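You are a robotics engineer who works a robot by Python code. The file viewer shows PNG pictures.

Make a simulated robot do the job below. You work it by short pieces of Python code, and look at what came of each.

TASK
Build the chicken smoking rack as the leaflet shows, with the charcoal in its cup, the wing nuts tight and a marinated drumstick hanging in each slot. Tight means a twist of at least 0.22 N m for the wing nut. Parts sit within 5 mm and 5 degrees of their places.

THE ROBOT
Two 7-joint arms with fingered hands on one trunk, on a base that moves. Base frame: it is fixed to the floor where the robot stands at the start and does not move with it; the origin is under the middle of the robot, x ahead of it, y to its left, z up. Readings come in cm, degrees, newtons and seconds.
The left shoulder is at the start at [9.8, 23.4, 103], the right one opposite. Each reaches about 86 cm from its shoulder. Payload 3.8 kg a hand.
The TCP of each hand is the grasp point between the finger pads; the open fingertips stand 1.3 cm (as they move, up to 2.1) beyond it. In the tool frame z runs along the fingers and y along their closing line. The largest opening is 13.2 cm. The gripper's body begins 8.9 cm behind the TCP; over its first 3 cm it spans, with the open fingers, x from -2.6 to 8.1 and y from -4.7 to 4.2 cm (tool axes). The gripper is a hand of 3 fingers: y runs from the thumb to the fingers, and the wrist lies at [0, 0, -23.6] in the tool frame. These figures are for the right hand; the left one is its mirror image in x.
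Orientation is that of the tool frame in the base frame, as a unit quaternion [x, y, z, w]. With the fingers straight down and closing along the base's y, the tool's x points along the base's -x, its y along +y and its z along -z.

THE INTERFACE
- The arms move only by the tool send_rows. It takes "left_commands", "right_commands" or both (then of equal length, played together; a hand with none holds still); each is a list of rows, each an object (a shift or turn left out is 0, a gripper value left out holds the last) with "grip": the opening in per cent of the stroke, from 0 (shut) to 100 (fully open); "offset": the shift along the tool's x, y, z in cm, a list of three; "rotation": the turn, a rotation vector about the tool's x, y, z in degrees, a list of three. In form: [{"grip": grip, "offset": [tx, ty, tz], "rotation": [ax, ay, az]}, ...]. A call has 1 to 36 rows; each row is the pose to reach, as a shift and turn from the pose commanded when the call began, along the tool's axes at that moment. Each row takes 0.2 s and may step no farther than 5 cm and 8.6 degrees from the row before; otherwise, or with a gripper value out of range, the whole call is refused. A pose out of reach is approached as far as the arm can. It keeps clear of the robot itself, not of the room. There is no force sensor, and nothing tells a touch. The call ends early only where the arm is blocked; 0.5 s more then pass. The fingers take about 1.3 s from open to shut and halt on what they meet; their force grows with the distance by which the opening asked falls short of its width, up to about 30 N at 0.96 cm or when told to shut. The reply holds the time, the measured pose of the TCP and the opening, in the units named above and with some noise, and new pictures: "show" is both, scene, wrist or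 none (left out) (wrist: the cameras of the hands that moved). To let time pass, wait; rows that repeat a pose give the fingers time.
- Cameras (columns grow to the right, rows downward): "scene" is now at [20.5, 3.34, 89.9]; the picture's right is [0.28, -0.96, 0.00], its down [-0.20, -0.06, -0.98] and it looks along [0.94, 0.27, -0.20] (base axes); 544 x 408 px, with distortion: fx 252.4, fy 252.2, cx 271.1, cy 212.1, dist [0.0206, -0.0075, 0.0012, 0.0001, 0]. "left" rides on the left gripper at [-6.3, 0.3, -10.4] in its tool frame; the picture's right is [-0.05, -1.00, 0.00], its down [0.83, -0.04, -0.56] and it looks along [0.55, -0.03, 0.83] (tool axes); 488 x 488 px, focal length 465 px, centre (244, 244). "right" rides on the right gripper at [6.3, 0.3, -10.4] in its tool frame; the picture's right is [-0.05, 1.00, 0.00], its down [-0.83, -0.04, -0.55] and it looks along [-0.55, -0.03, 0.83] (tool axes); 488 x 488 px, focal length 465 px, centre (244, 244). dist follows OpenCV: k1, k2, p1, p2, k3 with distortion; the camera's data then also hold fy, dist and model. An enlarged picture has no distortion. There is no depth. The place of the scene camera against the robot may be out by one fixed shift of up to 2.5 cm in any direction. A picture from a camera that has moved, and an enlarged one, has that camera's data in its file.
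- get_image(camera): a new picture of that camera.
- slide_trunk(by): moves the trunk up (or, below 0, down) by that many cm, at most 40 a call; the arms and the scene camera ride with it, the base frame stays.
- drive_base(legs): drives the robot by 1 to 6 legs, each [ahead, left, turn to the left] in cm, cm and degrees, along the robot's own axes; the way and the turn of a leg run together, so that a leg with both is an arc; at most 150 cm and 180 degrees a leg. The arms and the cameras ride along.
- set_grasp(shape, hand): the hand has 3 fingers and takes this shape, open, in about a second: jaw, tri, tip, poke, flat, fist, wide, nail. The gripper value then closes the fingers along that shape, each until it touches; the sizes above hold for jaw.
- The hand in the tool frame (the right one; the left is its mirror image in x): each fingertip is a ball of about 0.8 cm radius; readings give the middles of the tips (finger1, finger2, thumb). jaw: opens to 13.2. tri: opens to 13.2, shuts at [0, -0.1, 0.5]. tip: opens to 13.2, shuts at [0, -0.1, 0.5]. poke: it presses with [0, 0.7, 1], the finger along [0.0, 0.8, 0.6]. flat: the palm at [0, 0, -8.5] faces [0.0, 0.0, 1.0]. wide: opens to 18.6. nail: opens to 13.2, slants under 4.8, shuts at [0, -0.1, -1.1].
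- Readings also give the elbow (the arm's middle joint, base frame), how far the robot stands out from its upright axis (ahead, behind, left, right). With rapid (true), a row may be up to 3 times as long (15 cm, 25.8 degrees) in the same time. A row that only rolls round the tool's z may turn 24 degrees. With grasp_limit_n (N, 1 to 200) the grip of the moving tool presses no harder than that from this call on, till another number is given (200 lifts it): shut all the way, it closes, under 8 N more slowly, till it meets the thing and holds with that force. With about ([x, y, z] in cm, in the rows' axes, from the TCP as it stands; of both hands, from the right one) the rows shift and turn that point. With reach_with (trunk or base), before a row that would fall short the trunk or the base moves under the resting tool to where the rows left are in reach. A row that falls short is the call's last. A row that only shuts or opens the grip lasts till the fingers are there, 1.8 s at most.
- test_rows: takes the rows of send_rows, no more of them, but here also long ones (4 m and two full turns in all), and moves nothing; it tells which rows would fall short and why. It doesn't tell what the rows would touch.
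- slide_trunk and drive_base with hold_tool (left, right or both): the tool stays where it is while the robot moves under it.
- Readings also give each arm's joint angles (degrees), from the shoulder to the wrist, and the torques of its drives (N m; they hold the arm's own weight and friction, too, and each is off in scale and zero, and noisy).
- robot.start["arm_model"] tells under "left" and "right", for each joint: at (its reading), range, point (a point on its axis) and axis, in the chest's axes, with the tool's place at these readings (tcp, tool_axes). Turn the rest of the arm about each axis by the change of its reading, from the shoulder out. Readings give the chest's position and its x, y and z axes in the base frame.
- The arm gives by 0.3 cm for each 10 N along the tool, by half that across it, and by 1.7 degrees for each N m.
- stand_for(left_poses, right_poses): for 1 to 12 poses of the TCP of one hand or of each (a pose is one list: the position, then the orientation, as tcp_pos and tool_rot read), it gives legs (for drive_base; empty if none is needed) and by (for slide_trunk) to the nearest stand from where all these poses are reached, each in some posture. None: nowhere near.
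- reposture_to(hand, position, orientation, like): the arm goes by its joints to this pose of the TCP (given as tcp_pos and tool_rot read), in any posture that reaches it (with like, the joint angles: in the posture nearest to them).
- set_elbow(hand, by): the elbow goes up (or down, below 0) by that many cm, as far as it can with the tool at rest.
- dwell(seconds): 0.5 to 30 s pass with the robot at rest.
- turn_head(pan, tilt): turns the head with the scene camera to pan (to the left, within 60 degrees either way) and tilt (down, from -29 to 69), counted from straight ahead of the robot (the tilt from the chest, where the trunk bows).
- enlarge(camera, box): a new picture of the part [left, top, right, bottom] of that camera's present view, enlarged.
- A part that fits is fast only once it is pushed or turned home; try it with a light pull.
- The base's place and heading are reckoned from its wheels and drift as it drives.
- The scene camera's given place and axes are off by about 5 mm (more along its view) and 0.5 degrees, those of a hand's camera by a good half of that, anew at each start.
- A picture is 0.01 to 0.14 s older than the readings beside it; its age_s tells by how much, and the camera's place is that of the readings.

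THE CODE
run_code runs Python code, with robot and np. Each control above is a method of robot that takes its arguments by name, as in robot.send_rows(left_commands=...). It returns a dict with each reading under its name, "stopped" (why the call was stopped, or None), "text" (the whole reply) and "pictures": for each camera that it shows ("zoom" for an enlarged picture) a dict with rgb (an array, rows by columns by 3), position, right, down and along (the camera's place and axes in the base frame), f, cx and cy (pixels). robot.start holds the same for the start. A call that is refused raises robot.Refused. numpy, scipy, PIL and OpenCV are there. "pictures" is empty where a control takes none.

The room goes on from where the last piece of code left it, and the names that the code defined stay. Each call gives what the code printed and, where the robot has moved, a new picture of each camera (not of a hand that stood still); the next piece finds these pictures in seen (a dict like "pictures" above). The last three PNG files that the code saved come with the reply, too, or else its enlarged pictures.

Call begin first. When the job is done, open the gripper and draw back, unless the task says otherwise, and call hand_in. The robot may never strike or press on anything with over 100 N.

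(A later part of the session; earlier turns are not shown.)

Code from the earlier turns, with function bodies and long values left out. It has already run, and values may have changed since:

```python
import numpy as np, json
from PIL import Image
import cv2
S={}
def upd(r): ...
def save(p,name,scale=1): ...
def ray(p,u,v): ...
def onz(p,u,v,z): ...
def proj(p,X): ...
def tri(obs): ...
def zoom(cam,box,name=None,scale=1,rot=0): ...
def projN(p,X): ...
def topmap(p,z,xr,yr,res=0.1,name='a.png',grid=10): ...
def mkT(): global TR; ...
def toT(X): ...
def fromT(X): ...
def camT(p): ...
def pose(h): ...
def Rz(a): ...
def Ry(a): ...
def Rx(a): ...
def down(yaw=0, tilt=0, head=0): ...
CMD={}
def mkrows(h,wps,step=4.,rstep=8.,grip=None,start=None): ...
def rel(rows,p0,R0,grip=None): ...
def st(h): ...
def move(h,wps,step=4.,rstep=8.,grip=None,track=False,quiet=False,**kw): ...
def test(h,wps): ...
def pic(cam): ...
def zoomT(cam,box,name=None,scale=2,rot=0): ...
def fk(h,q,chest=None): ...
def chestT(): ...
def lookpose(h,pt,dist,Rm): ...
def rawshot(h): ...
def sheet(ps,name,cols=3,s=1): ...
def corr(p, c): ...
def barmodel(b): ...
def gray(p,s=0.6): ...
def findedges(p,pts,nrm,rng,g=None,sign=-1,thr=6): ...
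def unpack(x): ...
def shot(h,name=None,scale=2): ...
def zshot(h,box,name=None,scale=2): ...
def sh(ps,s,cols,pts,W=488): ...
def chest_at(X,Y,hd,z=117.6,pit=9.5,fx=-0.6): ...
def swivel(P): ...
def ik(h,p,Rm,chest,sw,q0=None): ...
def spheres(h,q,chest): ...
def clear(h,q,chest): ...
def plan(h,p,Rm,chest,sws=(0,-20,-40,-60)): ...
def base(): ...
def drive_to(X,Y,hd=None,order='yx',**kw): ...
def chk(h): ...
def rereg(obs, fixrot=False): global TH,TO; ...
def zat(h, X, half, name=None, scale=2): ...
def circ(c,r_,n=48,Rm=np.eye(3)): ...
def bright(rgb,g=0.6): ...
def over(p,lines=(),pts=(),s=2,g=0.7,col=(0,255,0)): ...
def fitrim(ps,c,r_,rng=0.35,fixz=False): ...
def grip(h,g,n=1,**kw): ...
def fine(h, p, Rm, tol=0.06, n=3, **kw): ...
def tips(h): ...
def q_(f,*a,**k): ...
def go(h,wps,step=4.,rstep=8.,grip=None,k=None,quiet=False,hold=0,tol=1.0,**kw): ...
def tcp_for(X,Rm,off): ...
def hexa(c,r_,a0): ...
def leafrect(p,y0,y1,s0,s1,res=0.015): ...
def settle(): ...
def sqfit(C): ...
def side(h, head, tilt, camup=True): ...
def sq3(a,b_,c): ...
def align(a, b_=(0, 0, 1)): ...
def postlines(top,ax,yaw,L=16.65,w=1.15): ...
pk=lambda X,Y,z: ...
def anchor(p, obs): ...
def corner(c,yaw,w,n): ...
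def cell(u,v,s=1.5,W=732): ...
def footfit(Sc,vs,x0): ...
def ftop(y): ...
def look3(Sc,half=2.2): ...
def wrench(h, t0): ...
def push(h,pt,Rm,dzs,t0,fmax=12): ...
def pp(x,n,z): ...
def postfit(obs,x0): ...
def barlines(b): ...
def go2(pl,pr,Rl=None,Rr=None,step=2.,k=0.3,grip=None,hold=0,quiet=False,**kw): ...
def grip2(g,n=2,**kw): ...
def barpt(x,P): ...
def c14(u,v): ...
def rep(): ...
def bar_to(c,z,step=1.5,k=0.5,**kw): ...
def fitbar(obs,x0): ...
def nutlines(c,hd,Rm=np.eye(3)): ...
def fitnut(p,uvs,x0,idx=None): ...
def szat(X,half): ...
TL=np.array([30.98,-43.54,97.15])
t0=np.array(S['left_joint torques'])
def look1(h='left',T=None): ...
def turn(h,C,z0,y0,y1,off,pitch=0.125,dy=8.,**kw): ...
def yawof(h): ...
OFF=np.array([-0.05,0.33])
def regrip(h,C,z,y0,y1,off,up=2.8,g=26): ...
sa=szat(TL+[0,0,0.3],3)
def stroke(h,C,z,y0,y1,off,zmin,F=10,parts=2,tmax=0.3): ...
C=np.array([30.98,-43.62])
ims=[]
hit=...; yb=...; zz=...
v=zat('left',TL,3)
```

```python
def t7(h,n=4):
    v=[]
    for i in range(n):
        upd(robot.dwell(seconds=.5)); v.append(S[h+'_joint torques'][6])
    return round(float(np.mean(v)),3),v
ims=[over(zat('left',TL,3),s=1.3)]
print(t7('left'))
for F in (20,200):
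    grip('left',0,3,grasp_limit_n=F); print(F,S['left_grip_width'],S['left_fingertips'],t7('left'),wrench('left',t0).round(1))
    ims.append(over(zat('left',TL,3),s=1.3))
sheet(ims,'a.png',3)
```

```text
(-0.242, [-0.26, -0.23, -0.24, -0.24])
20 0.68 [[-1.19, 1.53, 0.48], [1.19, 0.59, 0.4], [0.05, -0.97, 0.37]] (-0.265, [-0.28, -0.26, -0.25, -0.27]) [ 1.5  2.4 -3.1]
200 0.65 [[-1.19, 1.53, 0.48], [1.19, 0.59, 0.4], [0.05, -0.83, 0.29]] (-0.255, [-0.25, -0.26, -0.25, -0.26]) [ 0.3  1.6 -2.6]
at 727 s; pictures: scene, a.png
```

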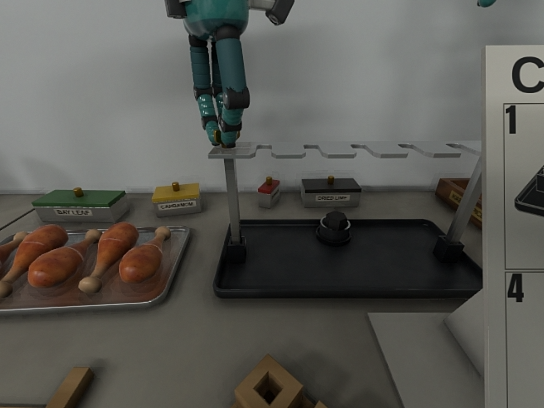

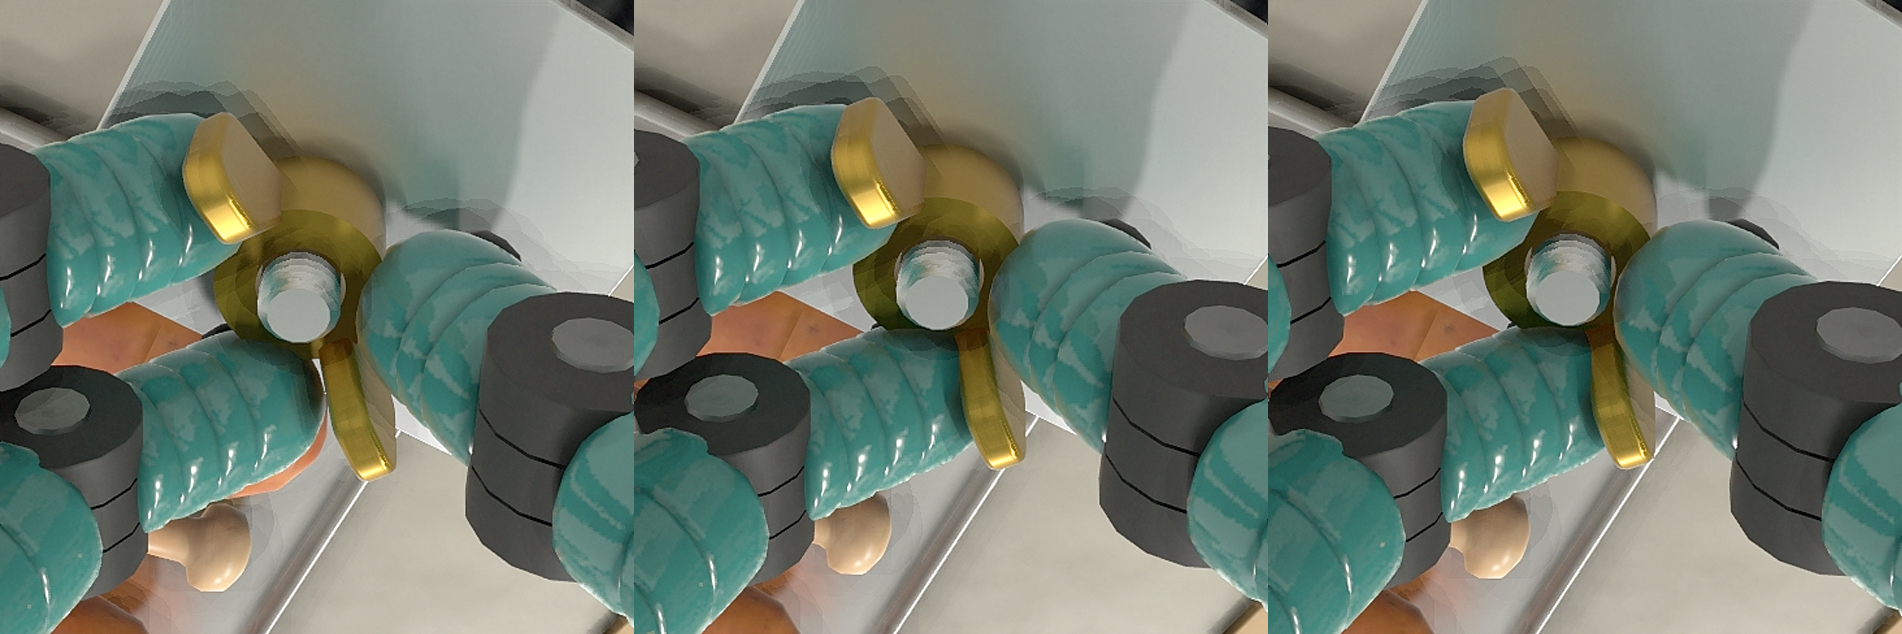

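```python
sc0=camT(robot.get_image(camera='scene')['pictures']['scene'])
ims=[]; y=yb
for i in range(6):
    turn('left',C,zz,y,y-7,OFF,pitch=0); y-=7
    m=t7('left',2); print('   ',m,wrench('left',t0).round(1),S['left_fingertips'])
    ims.append(over(zat('left',TL,3.5),s=1.2))
    if m[0]<-0.41: break
sheet(ims,'a.png',3)
sc1=camT(robot.get_image(camera='scene')['pictures']['scene'])
Image.fromarray(cv2.resize(np.clip(np.abs(sc1['rgb'].astype(int)-sc0['rgb'])*5,0,255).astype(np.uint8),None,fx=2,fy=2)).save('b.png')
```

```text
yaw -70.3 of -70.75 [ 30.55 -43.55  97.21] e [-0.1   0.13  0.09] t7 -0.34 q7 -104.4 w 0.63
    (-0.3, [-0.29, -0.31]) [ 0.5  3.7 -2.2] [[-1.19, 1.53, 0.48], [1.19, 0.59, 0.4], [0.0, -0.87, 0.23]]
yaw -77.2 of -77.75 [ 30.39 -43.41  97.27] e [-0.26  0.23  0.15] t7 -0.35 q7 -110.8 w 0.62
    (-0.34, [-0.37, -0.31]) [ 1.2  4.6 -1.6] [[-1.19, 1.53, 0.48], [1.16, 0.5, 0.43], [0.0, -0.87, 0.23]]
yaw -84.4 of -84.75 [ 30.55 -43.46  97.1 ] e [-0.1   0.14 -0.02] t7 -0.38 q7 -118.1 w 0.62
    (-0.355, [-0.34, -0.37]) [ 1.2  5.3 -1.4] [[-1.19, 1.53, 0.48], [1.17, 0.5, 0.46], [0.0, -0.87, 0.23]]
yaw -91.3 of -91.75 [ 30.67 -43.26  97.1 ] e [ 0.02  0.3  -0.02] t7 -0.4 q7 -124.9 w 0.49
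    (-0.35, [-0.34, -0.36]) [ 2.6  6.5 -1.5] [[-1.24, 1.56, 0.52], [1.22, 0.39, 0.33], [0.0, -0.87, 0.23]]
yaw -98.1 of -98.75 [ 30.67 -43.03  97.19] e [0.01 0.5  0.07] t7 -0.42 q7 -131.6 w 0.51
    (-0.405, [-0.41, -0.4]) [ 3.5  8.9 -1.1] [[-1.24, 1.56, 0.52], [1.2, 0.23, 0.44], [0.02, -0.79, 0.31]]
yaw -105.1 of -105.75 [ 30.72 -43.01  97.2 ] e [0.05 0.47 0.08] t7 -0.48 q7 -138.7 w 0.53
    (-0.425, [-0.42, -0.43]) [ 4.3  7.7 -1.3] [[-1.23, 1.46, 0.47], [1.17, 0.21, 0.26], [0.02, -0.79, 0.31]]
at 736 s; pictures: scene, left, a.png, b.png
```

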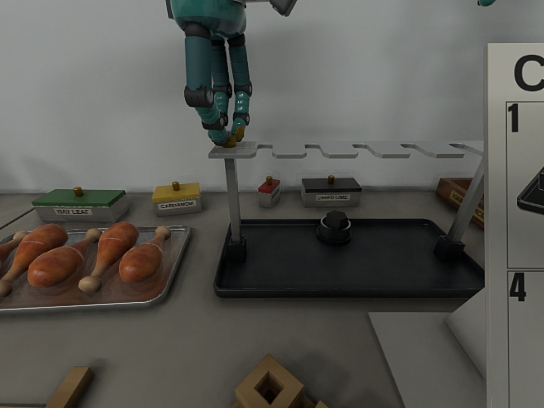

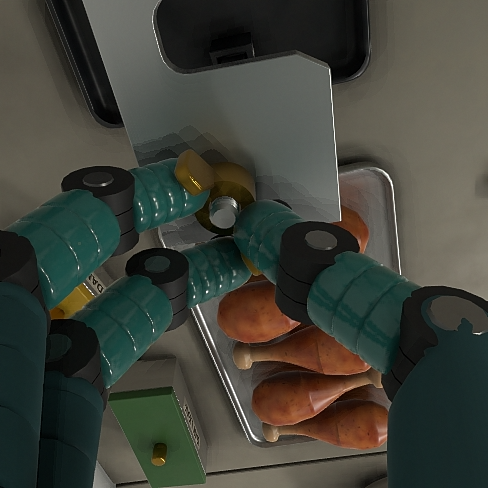

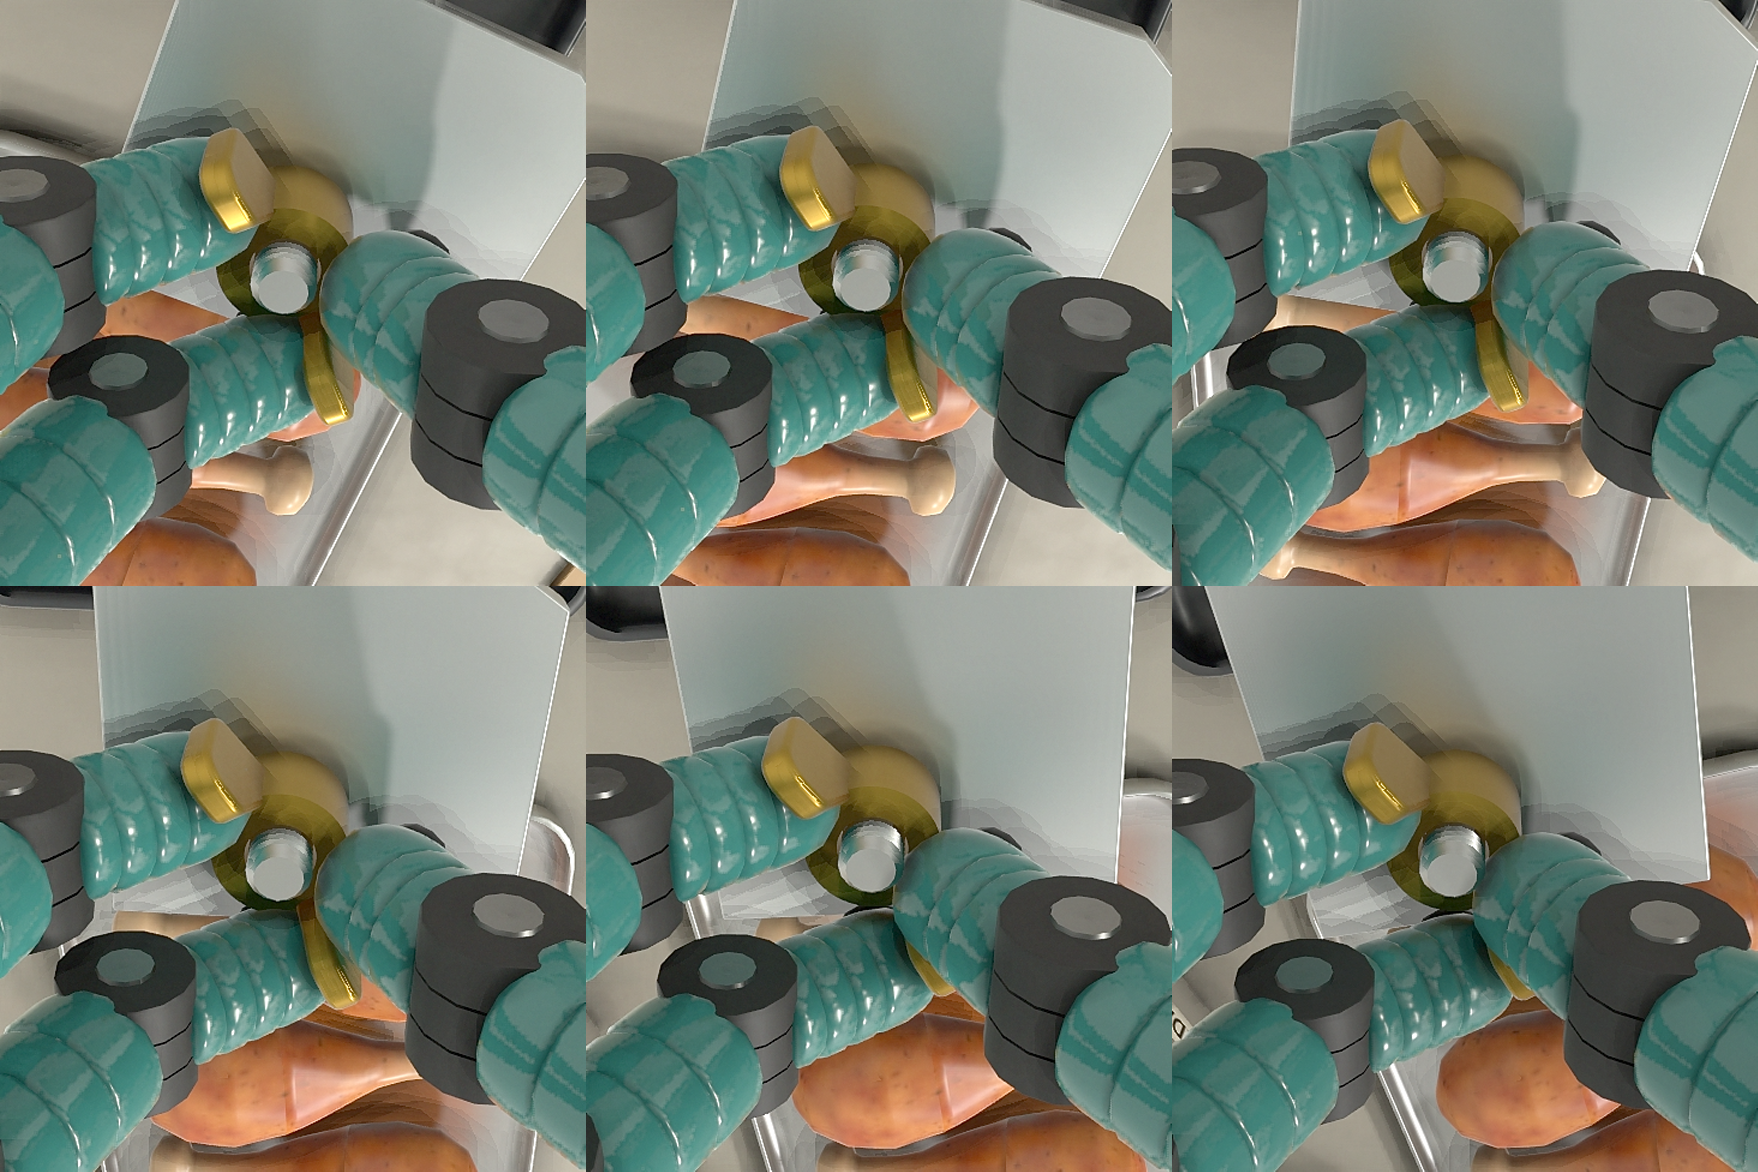

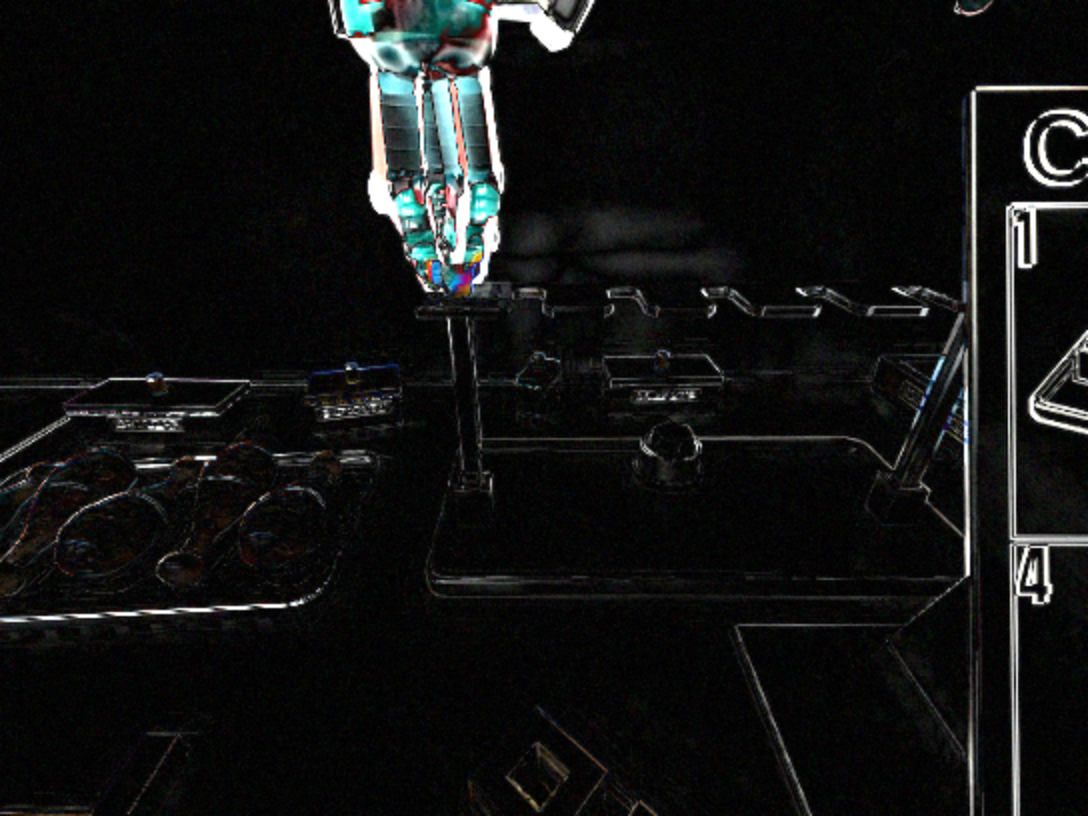

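```python
grip('left',26,4)
c0,Q0=CMD['left']; go('left',[(c0+[0,0,4],Q0)],step=0.8,k=0.5)
zq=c0[2]+4
turn('left',C,zq,y,-60,OFF,pitch=0,k=0.3); print('pos',t7('left',4))
turn('left',C,zq,-60,-95,OFF,pitch=0,k=0.3)
turn('left',C,zq,-95,-102,OFF,pitch=0,k=0.3); print('neg',t7('left',4))
v=zat('left',TL,3); sa=szat(TL+[0,0,0.0],2.2)
sheet([over(sa,s=1.8),over(v,s=1.5)],'a.png',2)
```

```text
left [ 30.61 -43.52 101.28] err [-0.07 -0.04  0.16] 0.2 w 3.38 q [ 107   38  -88   73  -74   84 -140] sw 73 {'leaf': 15.3, 'back': 19.7, 'side': 59.2}
yaw -60.1 of -60 [ 30.71 -43.65 101.13] e [0.04 0.09 0.01] t7 -0.02 q7 -94.8 w 3.38
pos (-0.053, [-0.1, -0.05, -0.04, -0.02])
yaw -95.1 of -95 [ 30.68 -43.39 100.99] e [ 0.03  0.15 -0.13] t7 -0.08 q7 -129.1 w 3.38
yaw -102.1 of -102 [ 30.7  -43.4  101.03] e [ 0.03  0.1  -0.09] t7 -0.09 q7 -135.9 w 3.38
neg (-0.04, [-0.01, -0.05, -0.03, -0.07])
at 747 s; pictures: scene, left, a.png
```

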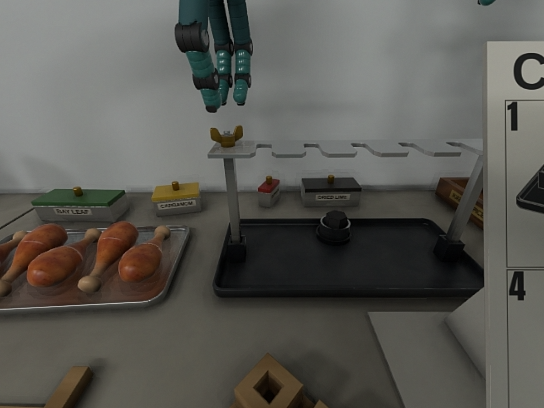

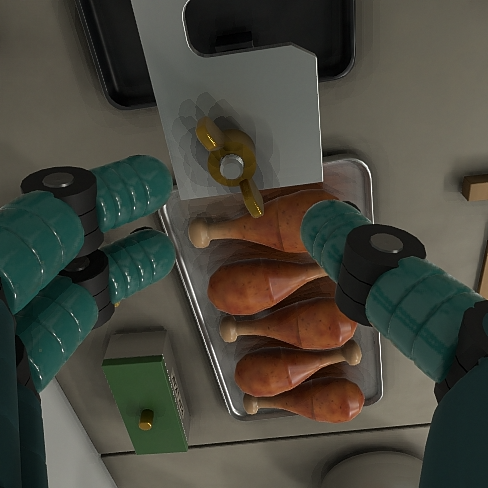

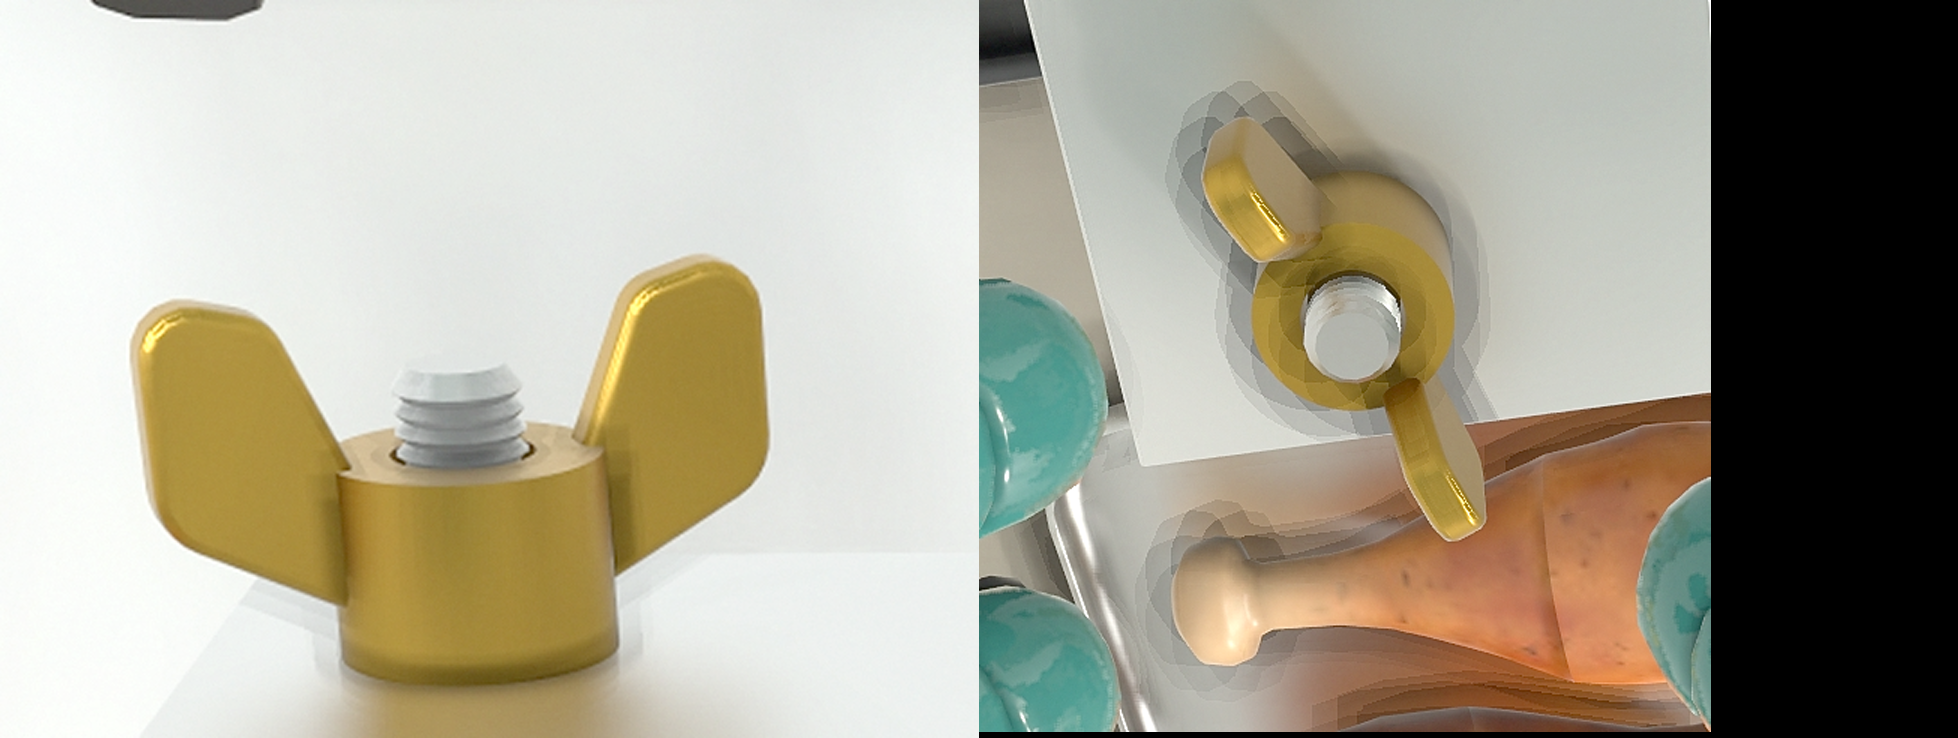

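```python
go('left',[([28,-40,108],down(0)),([24,-32,108],down(90))])
print({k:v for k,v in S.items() if 'out' in k or 'stand' in k or 'trunk' in k})
N2=np.array([25.5,-104.1,78])
for b in [(-22.6,-49.1,0),(-20,-58,0),(-18,-62,0),(-20,-58,-15),(-20,-62,-25)]:
    print(b); plan('right',N2+[0,0,1.55],down(-60),chest_at(*b),sws=(20,0,-20,-40))
```

```text
left [ 24.04 -31.99 108.02] err [0.04 0.01 0.02] 0.3 w 3.38 q [ 129   61 -112   97  -57   74   50] sw 56 {'leaf': 27.5, 'back': 26.8, 'side': 73.5}
{'trunk travel left (down, up)': [-47.9, 0.3], 'stands out': [61.4, 28.0, 45.9, 46.4], "left joints allow a turn about the tool's z of": [230.0, -140.0], "right joints allow a turn about the tool's z of": [150.0, -210.0], 'right hand out of reach, approached as far as the arm can': 'row 7 (row 7: the arm is stretched; short by 1.6 cm and 3.0 degrees)', 'left hand out of reach, approached as far as the arm can': 'row 5 (row 5: the arm is stretched; short by 2.6 cm and 4.0 degrees)'}
(-22.6, -49.1, 0)
  sw 20 -21 err 0.01 [  97.   66. -146.   60.  -29.   45.  130.] elb [  4. -95. 122.] {'leaf': 0.7, 'back': 25.1, 'side': 1.8}
  sw 0 -21 err 0.00 [  97.   66. -146.   60.  -29.   45.  130.] elb [  4. -95. 122.] {'leaf': 0.7, 'back': 25.1, 'side': 1.8}
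  sw -20 -21 err 0.00 [  97.   66. -146.   60.  -29.   45.  130.] elb [  4. -95. 122.] {'leaf': 0.7, 'back': 25.1, 'side': 1.8}
  sw -40 -40 err 0.00 [  87.   73. -121.   61.  -52.   52.  140.] elb [  2. -98. 120.] {'leaf': -0.2, 'back': 25.1, 'side': 1.8}
(-20, -58, 0)
  sw 20 -28 err 0.01 [ 106.   69. -146.   84.  -49.   36.  155.] elb [   6. -104.  126.] {'leaf': 2.0, 'back': 25.1, 'side': 1.8}
  sw 0 -28 err 0.00 [ 106.   69. -146.   84.  -49.   36.  155.] elb [   6. -104.  126.] {'leaf': 2.0, 'back': 25.1, 'side': 1.8}
  sw -20 -28 err 0.00 [ 106.   69. -146.   84.  -49.   36.  155.] elb [   6. -104.  126.] {'leaf': 2.0, 'back': 25.1, 'side': 1.8}
  sw -40 -40 err 0.00 [  98.   75. -130.   84.  -64.   43.  163.] elb [   4. -106.  124.] {'leaf': 1.6, 'back': 25.1, 'side': 0.1}
(-18, -62, 0)
  sw 20 -30 err 0.01 [ 109.   69. -146.   93.  -60.   33.  169.] elb [   8. -107.  127.] {'leaf': 2.8, 'back': 25.1, 'side': -1.1}
  sw 0 -30 err 0.01 [ 109.   69. -146.   93.  -60.   33.  169.] elb [   8. -107.  127.] {'leaf': 2.8, 'back': 25.1, 'side': -1.1}
  sw -20 -30 err 0.00 [ 109.   69. -146.   93.  -60.   33.  169.] elb [   8. -107.  127.] {'leaf': 2.8, 'back': 25.1, 'side': -1.1}
  sw -40 -33 err 0.01 [ 107.   71. -143.   93.  -64.   35.  171.] elb [   8. -108.  127.] {'leaf': 2.8, 'back': 25.1, 'side': -1.9}
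(-20, -58, -15)
  sw 20 -22 err 0.00 [ 105.   44. -146.   65.  -31.   42.  143.] elb [   4. -100.  124.] {'leaf': 0.9, 'back': 25.1, 'side': 1.8}
  sw 0 -22 err 0.00 [ 106.   44. -146.   65.  -31.   42.  143.] elb [   4. -100.  124.] {'leaf': 0.9, 'back': 25.1, 'side': 1.8}
  sw -20 -22 err 0.00 [ 106.   44. -146.   65.  -31.   42.  143.] elb [   4. -100.  124.] {'leaf': 0.9, 'back': 25.1, 'side': 1.8}
  sw -40 -40 err 0.00 [  98.   51. -126.   66.  -54.   49.  154.] elb [   2. -103.  121.] {'leaf': 0.4, 'back': 25.1, 'side': 1.8}
(-20, -62, -25)
  sw 20 -19 err 0.00 [ 106.   26. -146.   55.  -25.   47.  142.] elb [  2. -99. 121.] {'leaf': 0.2, 'back': 25.1, 'side': 1.8}
  sw 0 -19 err 0.00 [ 106.   26. -146.   55.  -25.   47.  142.] elb [  2. -99. 121.] {'leaf': 0.2, 'back': 25.1, 'side': 1.8}
  sw -20 -20 err 0.00 [ 106.   26. -145.   55.  -26.   47.  142.] elb [   2. -100.  121.] {'leaf': 0.2, 'back': 25.1, 'side': 1.8}
  sw -40 -40 err 0.00 [ 100.   33. -125.   55.  -50.   53.  152.] elb [   0. -103.  119.] {'leaf': -0.2, 'back': 25.1, 'side': 1.8}
at 753 s; pictures: scene, left
```

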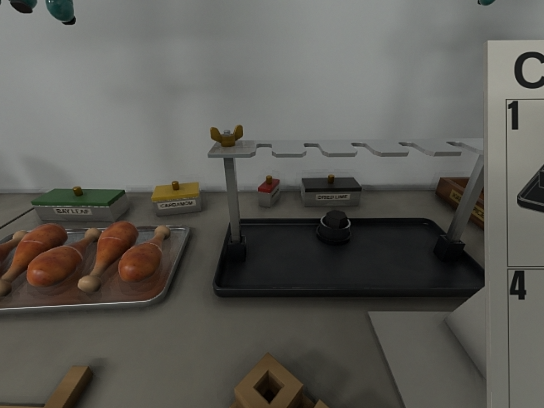

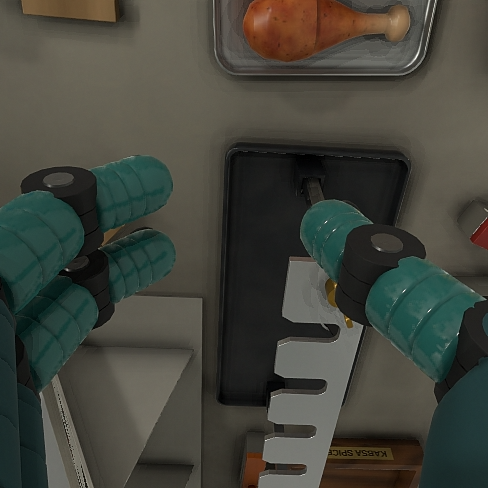

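```python
res=[]
for X in(-22.6,-20,-18):
  for Y in(-49,-53,-57):
    for hd in(0,10):
      for tl,hdg in((0,0),(6,210),(10,210)):
        ch=chest_at(X,Y,hd); q,e=ik('right',N2+[0,0,1.6],down(-60,tl,hdg),ch,-20,q0=np.array([100,66,-140,70,-40,45,140.]))
        c=clear('right',q,ch); res.append((min(c['leaf'],c['side']+2),X,Y,hd,tl,round(e,2),q.round(0),c,fk('right',q,ch)[2][3].round(0)))
for r_ in sorted(res,key=lambda r:-r[0])[:14]: print(r_)
print()
for r_ in sorted([r for r in res if r[4]==0],key=lambda r:-r[0])[:6]: print(r_)
print()
for r_ in sorted([r for r in res if r[1]==-22.6],key=lambda r:-r[0])[:10]: print(r_)
```

```text
(4.5, -18, -57, 10, 10, np.float64(0.0), array([ 104.,   83., -146.,   90.,  -63.,   44.,  165.]), {'leaf': 4.5, 'back': 22.6, 'side': 2.8}, array([  11., -103.,  126.]))
(4.4, -20, -57, 10, 10, np.float64(0.0), array([ 103.,   79., -146.,   85.,  -58.,   45.,  161.]), {'leaf': 4.4, 'back': 22.6, 'side': 2.8}, array([  10., -102.,  126.]))
(4.3, -18, -53, 10, 10, np.float64(0.0), array([ 102.,   84., -146.,   84.,  -58.,   45.,  156.]), {'leaf': 4.3, 'back': 22.6, 'side': 2.8}, array([  10., -100.,  126.]))
(4.3, -18, -57, 0, 10, np.float64(0.0), array([ 105.,   65., -146.,   81.,  -52.,   45.,  159.]), {'leaf': 4.3, 'back': 22.6, 'side': 2.8}, array([  10., -101.,  126.]))
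(4.1, -20, -53, 10, 10, np.float64(0.0), array([ 101.,   81., -146.,   79.,  -53.,   46.,  153.]), {'leaf': 4.1, 'back': 22.6, 'side': 2.8}, array([  9., -99., 125.]))
(4.1, -18, -49, 10, 10, np.float64(0.0), array([  98.,   85., -146.,   77.,  -52.,   46.,  146.]), {'leaf': 4.1, 'back': 22.6, 'side': 2.8}, array([ 10., -97., 125.]))
(4.0, -22.6, -57, 10, 10, np.float64(0.0), array([ 102.,   75., -146.,   78.,  -51.,   47.,  156.]), {'leaf': 4.0, 'back': 22.6, 'side': 2.8}, array([   9., -101.,  125.]))
(3.9, -20, -57, 0, 10, np.float64(0.0), array([ 104.,   62., -146.,   75.,  -47.,   47.,  155.]), {'leaf': 3.9, 'back': 22.6, 'side': 2.8}, array([   9., -100.,  125.]))
(3.9, -18, -53, 0, 10, np.float64(0.0), array([ 103.,   67., -146.,   75.,  -48.,   47.,  151.]), {'leaf': 3.9, 'back': 22.6, 'side': 2.8}, array([  9., -98., 125.]))
(3.7, -20, -49, 10, 10, np.float64(0.0), array([  97.,   81., -146.,   72.,  -47.,   48.,  143.]), {'leaf': 3.7, 'back': 22.6, 'side': 2.8}, array([  9., -95., 124.]))
(3.6, -22.6, -53, 10, 10, np.float64(0.0), array([  99.,   76., -146.,   72.,  -46.,   48.,  148.]), {'leaf': 3.6, 'back': 22.6, 'side': 2.8}, array([  9., -97., 124.]))
(3.6, -18, -57, 10, 6, np.float64(0.0), array([ 105.,   86., -146.,   92.,  -64.,   41.,  165.]), {'leaf': 3.6, 'back': 24.1, 'side': 2.0}, array([   9., -104.,  127.]))
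(3.4, -20, -53, 0, 10, np.float64(0.0), array([ 101.,   64., -146.,   69.,  -44.,   49.,  147.]), {'leaf': 3.4, 'back': 22.6, 'side': 2.8}, array([  8., -97., 124.]))
(3.4, -20, -57, 10, 6, np.float64(0.0), array([ 104.,   82., -146.,   87.,  -59.,   41.,  161.]), {'leaf': 3.4, 'back': 24.1, 'side': 2.4}, array([   9., -103.,  126.]))

(2.5, -18, -57, 10, 0, np.float64(0.0), array([ 105.,   90., -146.,   95.,  -66.,   35.,  164.]), {'leaf': 2.5, 'back': 25.1, 'side': 0.5}, array([   7., -106.,  127.]))
(2.3, -20, -57, 10, 0, np.float64(0.0), array([ 104.,   87., -146.,   91.,  -60.,   36.,  160.]), {'leaf': 2.3, 'back': 25.1, 'side': 1.6}, array([   7., -105.,  127.]))
(2.2, -18, -57, 0, 0, np.float64(0.0), array([ 106.,   72., -146.,   87.,  -54.,   35.,  157.]), {'leaf': 2.2, 'back': 25.1, 'side': 1.8}, array([   7., -104.,  127.]))
(2.0, -22.6, -57, 10, 0, np.float64(0.0), array([ 103.,   82., -146.,   85.,  -52.,   37.,  154.]), {'leaf': 2.0, 'back': 25.1, 'side': 1.8}, array([   6., -103.,  126.]))
(2.0, -18, -53, 10, 0, np.float64(0.0), array([ 103.,   92., -146.,   89.,  -58.,   36.,  152.]), {'leaf': 2.0, 'back': 25.1, 'side': 1.8}, array([   7., -102.,  126.]))
(1.9, -20, -57, 0, 0, np.float64(0.0), array([ 105.,   69., -146.,   82.,  -48.,   36.,  153.]), {'leaf': 1.9, 'back': 25.1, 'side': 1.8}, array([   6., -103.,  126.]))

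(4.0, -22.6, -57, 10, 10, np.float64(0.0), array([ 102.,   75., -146.,   78.,  -51.,   47.,  156.]), {'leaf': 4.0, 'back': 22.6, 'side': 2.8}, array([   9., -101.,  125.]))
(3.6, -22.6, -53, 10, 10, np.float64(0.0), array([  99.,   76., -146.,   72.,  -46.,   48.,  148.]), {'leaf': 3.6, 'back': 22.6, 'side': 2.8}, array([  9., -97., 124.]))
(3.2, -22.6, -49, 10, 10, np.float64(0.0), array([  95.,   76., -146.,   64.,  -40.,   50.,  139.]), {'leaf': 3.2, 'back': 22.6, 'side': 2.8}, array([  8., -94., 123.]))
(3.2, -22.6, -57, 0, 10, np.float64(0.0), array([ 102.,   58., -146.,   67.,  -41.,   50.,  150.]), {'leaf': 3.2, 'back': 22.6, 'side': 2.8}, array([  8., -99., 123.]))
(3.1, -22.6, -57, 10, 6, np.float64(0.0), array([ 102.,   78., -146.,   81.,  -52.,   43.,  156.]), {'leaf': 3.1, 'back': 24.1, 'side': 2.4}, array([   8., -102.,  126.]))
(2.8, -22.6, -53, 10, 6, np.float64(0.0), array([  99.,   79., -146.,   74.,  -46.,   44.,  147.]), {'leaf': 2.8, 'back': 24.1, 'side': 2.4}, array([  7., -98., 125.]))
(2.7, -22.6, -53, 0, 10, np.float64(0.0), array([  99.,   59., -146.,   60.,  -38.,   52.,  143.]), {'leaf': 2.7, 'back': 22.6, 'side': 2.8}, array([  7., -96., 122.]))
(2.6, -22.6, -49, 10, 6, np.float64(0.0), array([  95.,   79., -146.,   67.,  -39.,   46.,  137.]), {'leaf': 2.6, 'back': 24.1, 'side': 2.4}, array([  7., -95., 124.]))
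(2.6, -22.6, -57, 0, 6, np.float64(0.0), array([ 103.,   61., -146.,   71.,  -41.,   45.,  150.]), {'leaf': 2.6, 'back': 24.1, 'side': 2.4}, array([   7., -100.,  124.]))
(2.3, -22.6, -53, 0, 6, np.float64(0.0), array([ 100.,   62., -146.,   64.,  -37.,   48.,  142.]), {'leaf': 2.3, 'back': 24.1, 'side': 2.4}, array([  6., -97., 123.]))
at 753 s; pictures: none, as the robot has not moved
```

```python
pr0=shot('right'); za=zat('right',[30.5,-74.6,97.15],2); zb=zat('right',[30.95,-43.6,97.15],2)
drive_to(-20,-55,8,order='d')
pr1=shot('right'); zc=zat('right',[30.5,-74.6,97.15],2); zd=zat('right',[30.95,-43.6,97.15],2)
st('right');chk('right')
sheet([over(z_,pts=[[30.5,-74.6,97.15],[30.95,-43.6,97.15]],s=1) for z_ in(za,zb,zc,zd)],'a.png',2)
```

```text
base [-20.1  -55.11   7.79]
right T pos [ 35.49 -71.49 110.57] z [ 0.  0. -1.] y [-0.99 -0.13  0.  ] w 13.17 q [123.7, 60.1, -108.8, 78.0, -57.8, 83.6, 34.9] elb [ 12. -90. 136.]
right swivel -60 {'leaf': 17.7, 'back': 15.2, 'side': 16.7}
at 755 s; pictures: scene, right, left, a.png
```

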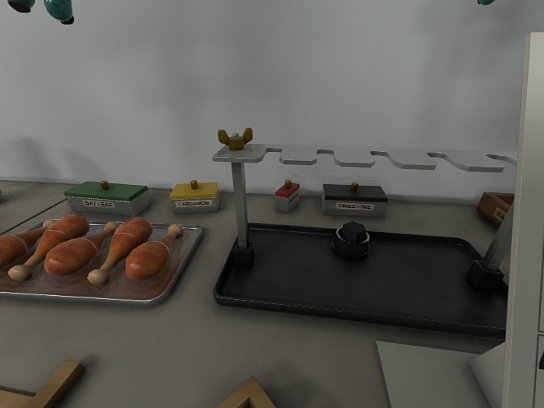

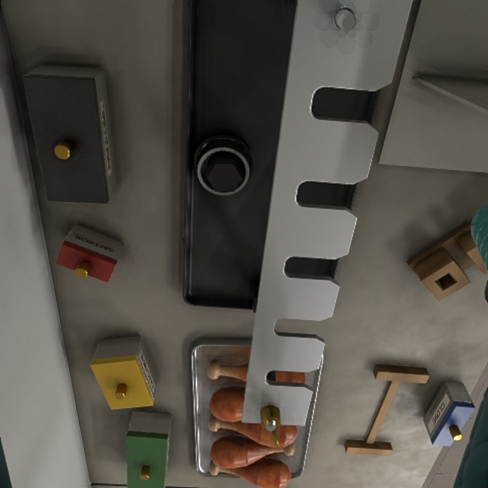

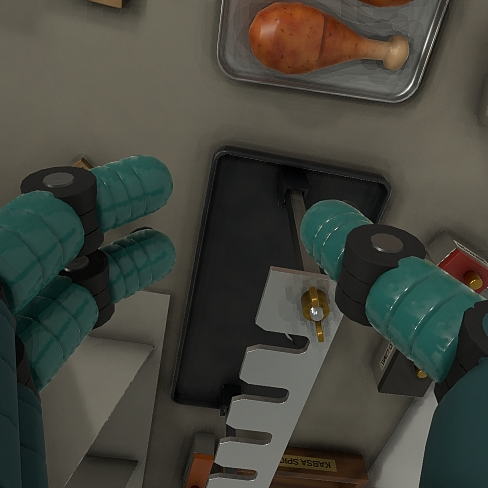

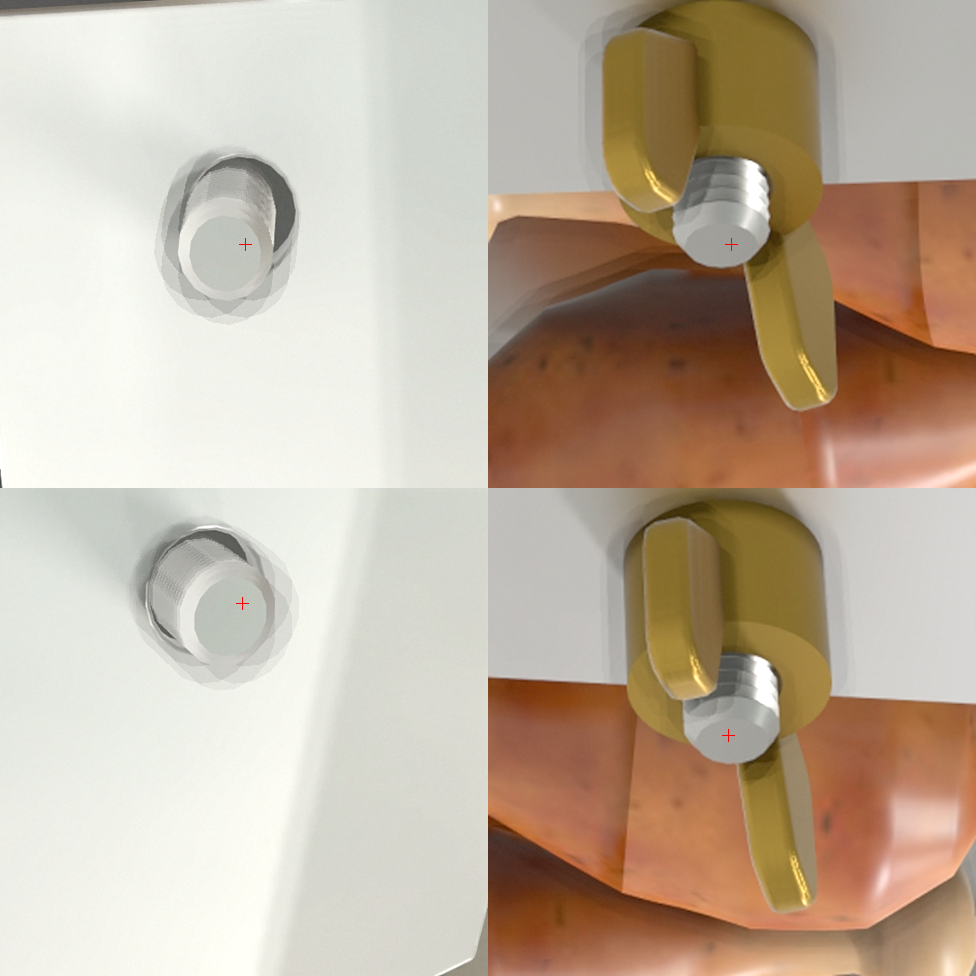

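```python
grip('right',26,3,grasp_limit_n=5)
go('right',[([33,-80,108],down(20))])
upd(robot.set_elbow(hand='right',by=6)); CMD.pop('right',None); st('right'); chk('right')
go('right',[([30,-88,105],down(-30))])
go('right',[([29,-94,101],down(-55))])
```

```text
right [ 32.79 -79.87 108.07] err [-0.21  0.13  0.07] 0.4 w 3.38 q [ 130   72 -123   89  -57   76  106] sw -57 {'leaf': 15.2, 'back': 17.7, 'side': 11.2}
right T pos [ 32.98 -79.85 107.97] z [ 0. -0. -1.] y [-0.34  0.94 -0.  ] w 3.38 q [141.3, 63.8, -143.8, 88.2, -43.6, 67.2, 97.9] elb [  7. -91. 141.]
right swivel -40 {'leaf': 15.3, 'back': 17.5, 'side': 15.1}
right [ 30.04 -88.01 105.05] err [ 0.04 -0.01  0.05] 0.5 w 3.38 q [ 135   84 -132   96  -61   73  150] sw -58 {'leaf': 11.6, 'back': 20.7, 'side': 6.1}
right [ 29.08 -94.13 100.95] err [ 0.08 -0.13 -0.05] 0.4 w 3.38 q [ 127   90 -130   95  -66   72  169] sw -61 {'leaf': 8.4, 'back': 21.6, 'side': 3.2}
at 765 s; pictures: scene, right
```

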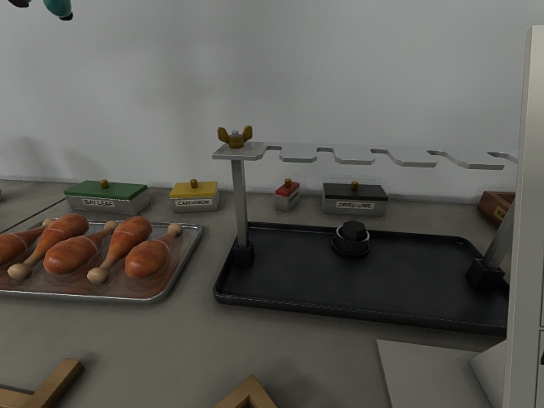

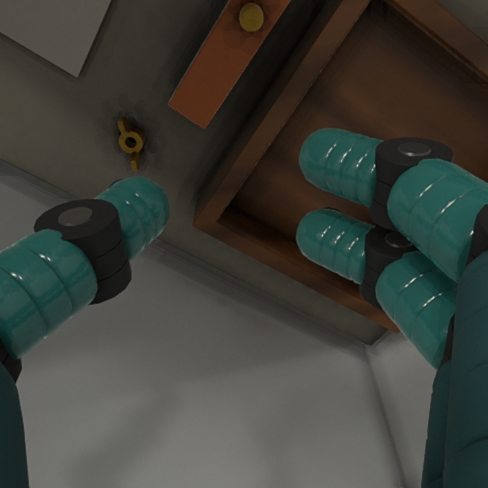

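```python
m1=zat('right',N2+[0,0,1],3); w1=shot('right')
upd(robot.set_elbow(hand='right',by=8)); CMD.pop('right',None); st('right'); chk('right')
go('right',[([28,-95,97],down(-52))])
m2=zat('right',N2+[0,0,1],3); w2=shot('right')
sheet([over(m,nutlines(N2,-60),s=1.5) for m in(m1,m2)],'a.png',2)
```

```text
right T pos [ 29.08 -94.13 100.91] z [-0.01  0.   -1.  ] y [ 0.82  0.57 -0.  ] w 3.38 q [134.5, 84.7, -144.7, 93.3, -59.0, 65.6, 165.0] elb [   2. -101.  136.]
right swivel -52 {'leaf': 8.4, 'back': 21.6, 'side': 5.1}
right [ 28.01 -95.    96.94] err [ 0.01 -0.   -0.06] 0.4 w 3.38 q [ 130   89 -142   97  -65   62  165] sw -53 {'leaf': 5.7, 'back': 22.9, 'side': 3.6}
at 767 s; pictures: scene, right, a.png
```

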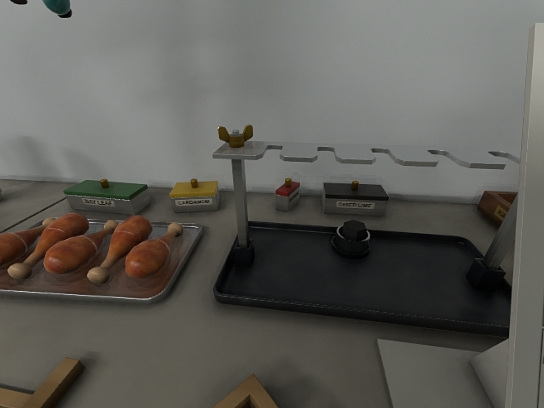

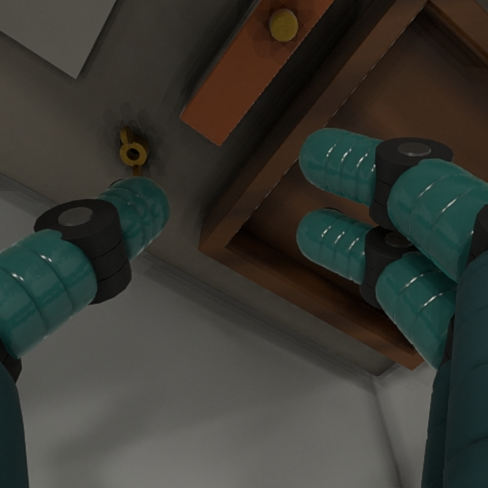

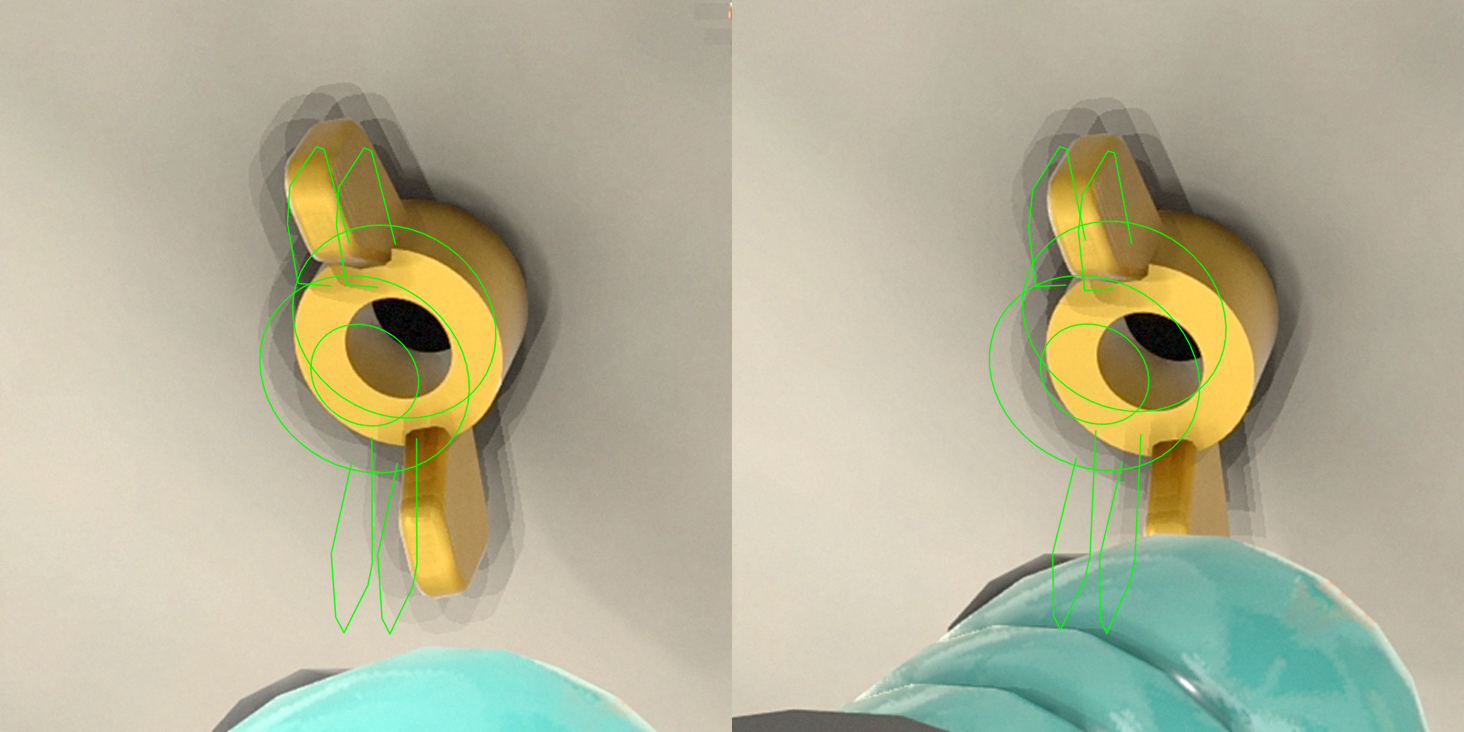

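```python
print(onz(m1,*cell(398,348),79.2),onz(m2,*cell(1150,361),79.2))
a=onz(m1,*cell(367,262),79.2);b=onz(m1,*cell(428,430),79.2); print(np.degrees(np.arctan2(*(b-a)[1::-1])))
a=onz(m1,*cell(310,195),80.3);b=onz(m1,*cell(425,540),80.3); print(np.degrees(np.arctan2(*(b-a)[1::-1])))
print('wall',[onz(w1,*uv,78).round(1) for uv in [(0,160),(170,243),(366,345)]],[onz(w2,*uv,78).round(1) for uv in [(0,176),(165,262),(372,376)]])
print('tin',[onz(w2,*uv,82.3).round(1) for uv in [(180,119),(218,145)]],'box',onz(w2,199,250,82).round(1),'stand',onz(w2,76,78,78.3).round(1))
N2=np.array([25.85,-103.75,78]);ch=chestT();print(ch)
for P_ in [(28,-97,94),(27,-100,90),(26,-103,86),(25.8,-103.7,82),(25.8,-103.7,79.6)]:
    print(P_); plan('right',P_,down(-46,3,215),ch,sws=(0,-45,-55))
```

```text
[  25.64 -103.74   79.2 ] [  25.82 -103.73   79.2 ]
-46.28515121222952
-48.1283115567365
wall [array([  17.7, -110.9,   78. ]), array([  32.2, -110.8,   78. ]), array([  54.5, -111.5,   78. ])] [array([  19.1, -111.1,   78. ]), array([  32.1, -110.9,   78. ]), array([  54.6, -111.3,   78. ])]
tin [array([ 26.8, -98.9,  82.3]), array([ 29.4, -98.9,  82.3])] box [  32.4 -105.9   82. ] stand [  20.7 -101.8   78.3]
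(array([-21.2 , -55.17, 117.87]), array([[ 0.98, -0.13,  0.15],
       [ 0.13,  0.99,  0.02],
       [-0.15, -0.  ,  0.99]]))
(28, -97, 94)
  sw 0 -46 err 0.01 [ 127.   85. -146.   93.  -61.   59.  154.] elb [   4. -102.  133.] {'leaf': 4.9, 'back': 22.6, 'side': 4.8}
  sw -45 -46 err 0.00 [ 127.   85. -146.   93.  -61.   59.  154.] elb [   4. -102.  133.] {'leaf': 4.9, 'back': 22.6, 'side': 4.8}
  sw -55 -55 err 0.00 [ 116.   89. -130.   94.  -68.   65.  157.] elb [   3. -103.  131.] {'leaf': 4.9, 'back': 22.6, 'side': 2.9}
(27, -100, 90)
  sw 0 -43 err 0.01 [ 120.   86. -146.   91.  -62.   54.  150.] elb [   4. -102.  131.] {'leaf': 4.8, 'back': 23.6, 'side': 3.9}
  sw -45 -45 err 0.00 [ 118.   87. -143.   91.  -63.   55.  151.] elb [   4. -103.  131.] {'leaf': 4.8, 'back': 23.6, 'side': 3.5}
  sw -55 -55 err 0.00 [ 104.   92. -121.   92.  -72.   62.  155.] elb [   2. -105.  128.] {'leaf': 4.8, 'back': 23.6, 'side': 1.5}
(26, -103, 86)
  sw 0 -38 err 0.01 [ 113.   85. -146.   88.  -60.   48.  145.] elb [   5. -103.  129.] {'leaf': 5.9, 'back': 24.6, 'side': 3.5}
  sw -45 -45 err 0.00 [ 105.   89. -134.   88.  -66.   53.  148.] elb [   3. -104.  128.] {'leaf': 5.9, 'back': 24.6, 'side': 2.1}
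  sw -55 -55 err 0.00 [  87.   93. -109.   89.  -74.   60.  151.] elb [   2. -106.  125.] {'leaf': 5.6, 'back': 24.6, 'side': 0.4}
(25.8, -103.7, 82)
  sw 0 -32 err 0.01 [ 106.   82. -146.   85.  -55.   42.  142.] elb [   6. -102.  127.] {'leaf': 4.0, 'back': 24.8, 'side': 3.0}
  sw -45 -45 err 0.00 [  92.   88. -123.   85.  -68.   50.  148.] elb [   4. -105.  125.] {'leaf': 3.2, 'back': 24.8, 'side': 1.7}
  sw -55 -55 err 0.00 [ 74.  90. -98.  86. -77.  57. 151.] elb [   2. -106.  122.] {'leaf': 2.5, 'back': 24.8, 'side': 0.1}
(25.8, -103.7, 79.6)
  sw 0 -29 err 0.01 [ 102.   79. -146.   83.  -52.   39.  140.] elb [   8. -101.  126.] {'leaf': 2.6, 'back': 24.8, 'side': 3.0}
  sw -45 -45 err 0.00 [  85.   86. -118.   84.  -70.   49.  148.] elb [   4. -105.  123.] {'leaf': 1.7, 'back': 24.8, 'side': 1.7}
  sw -55 -55 err 0.00 [ 69.  88. -94.  84. -78.  56. 151.] elb [   3. -106.  120.] {'leaf': 1.1, 'back': 24.8, 'side': 0.2}
at 767 s; pictures: none, as the robot has not moved
```

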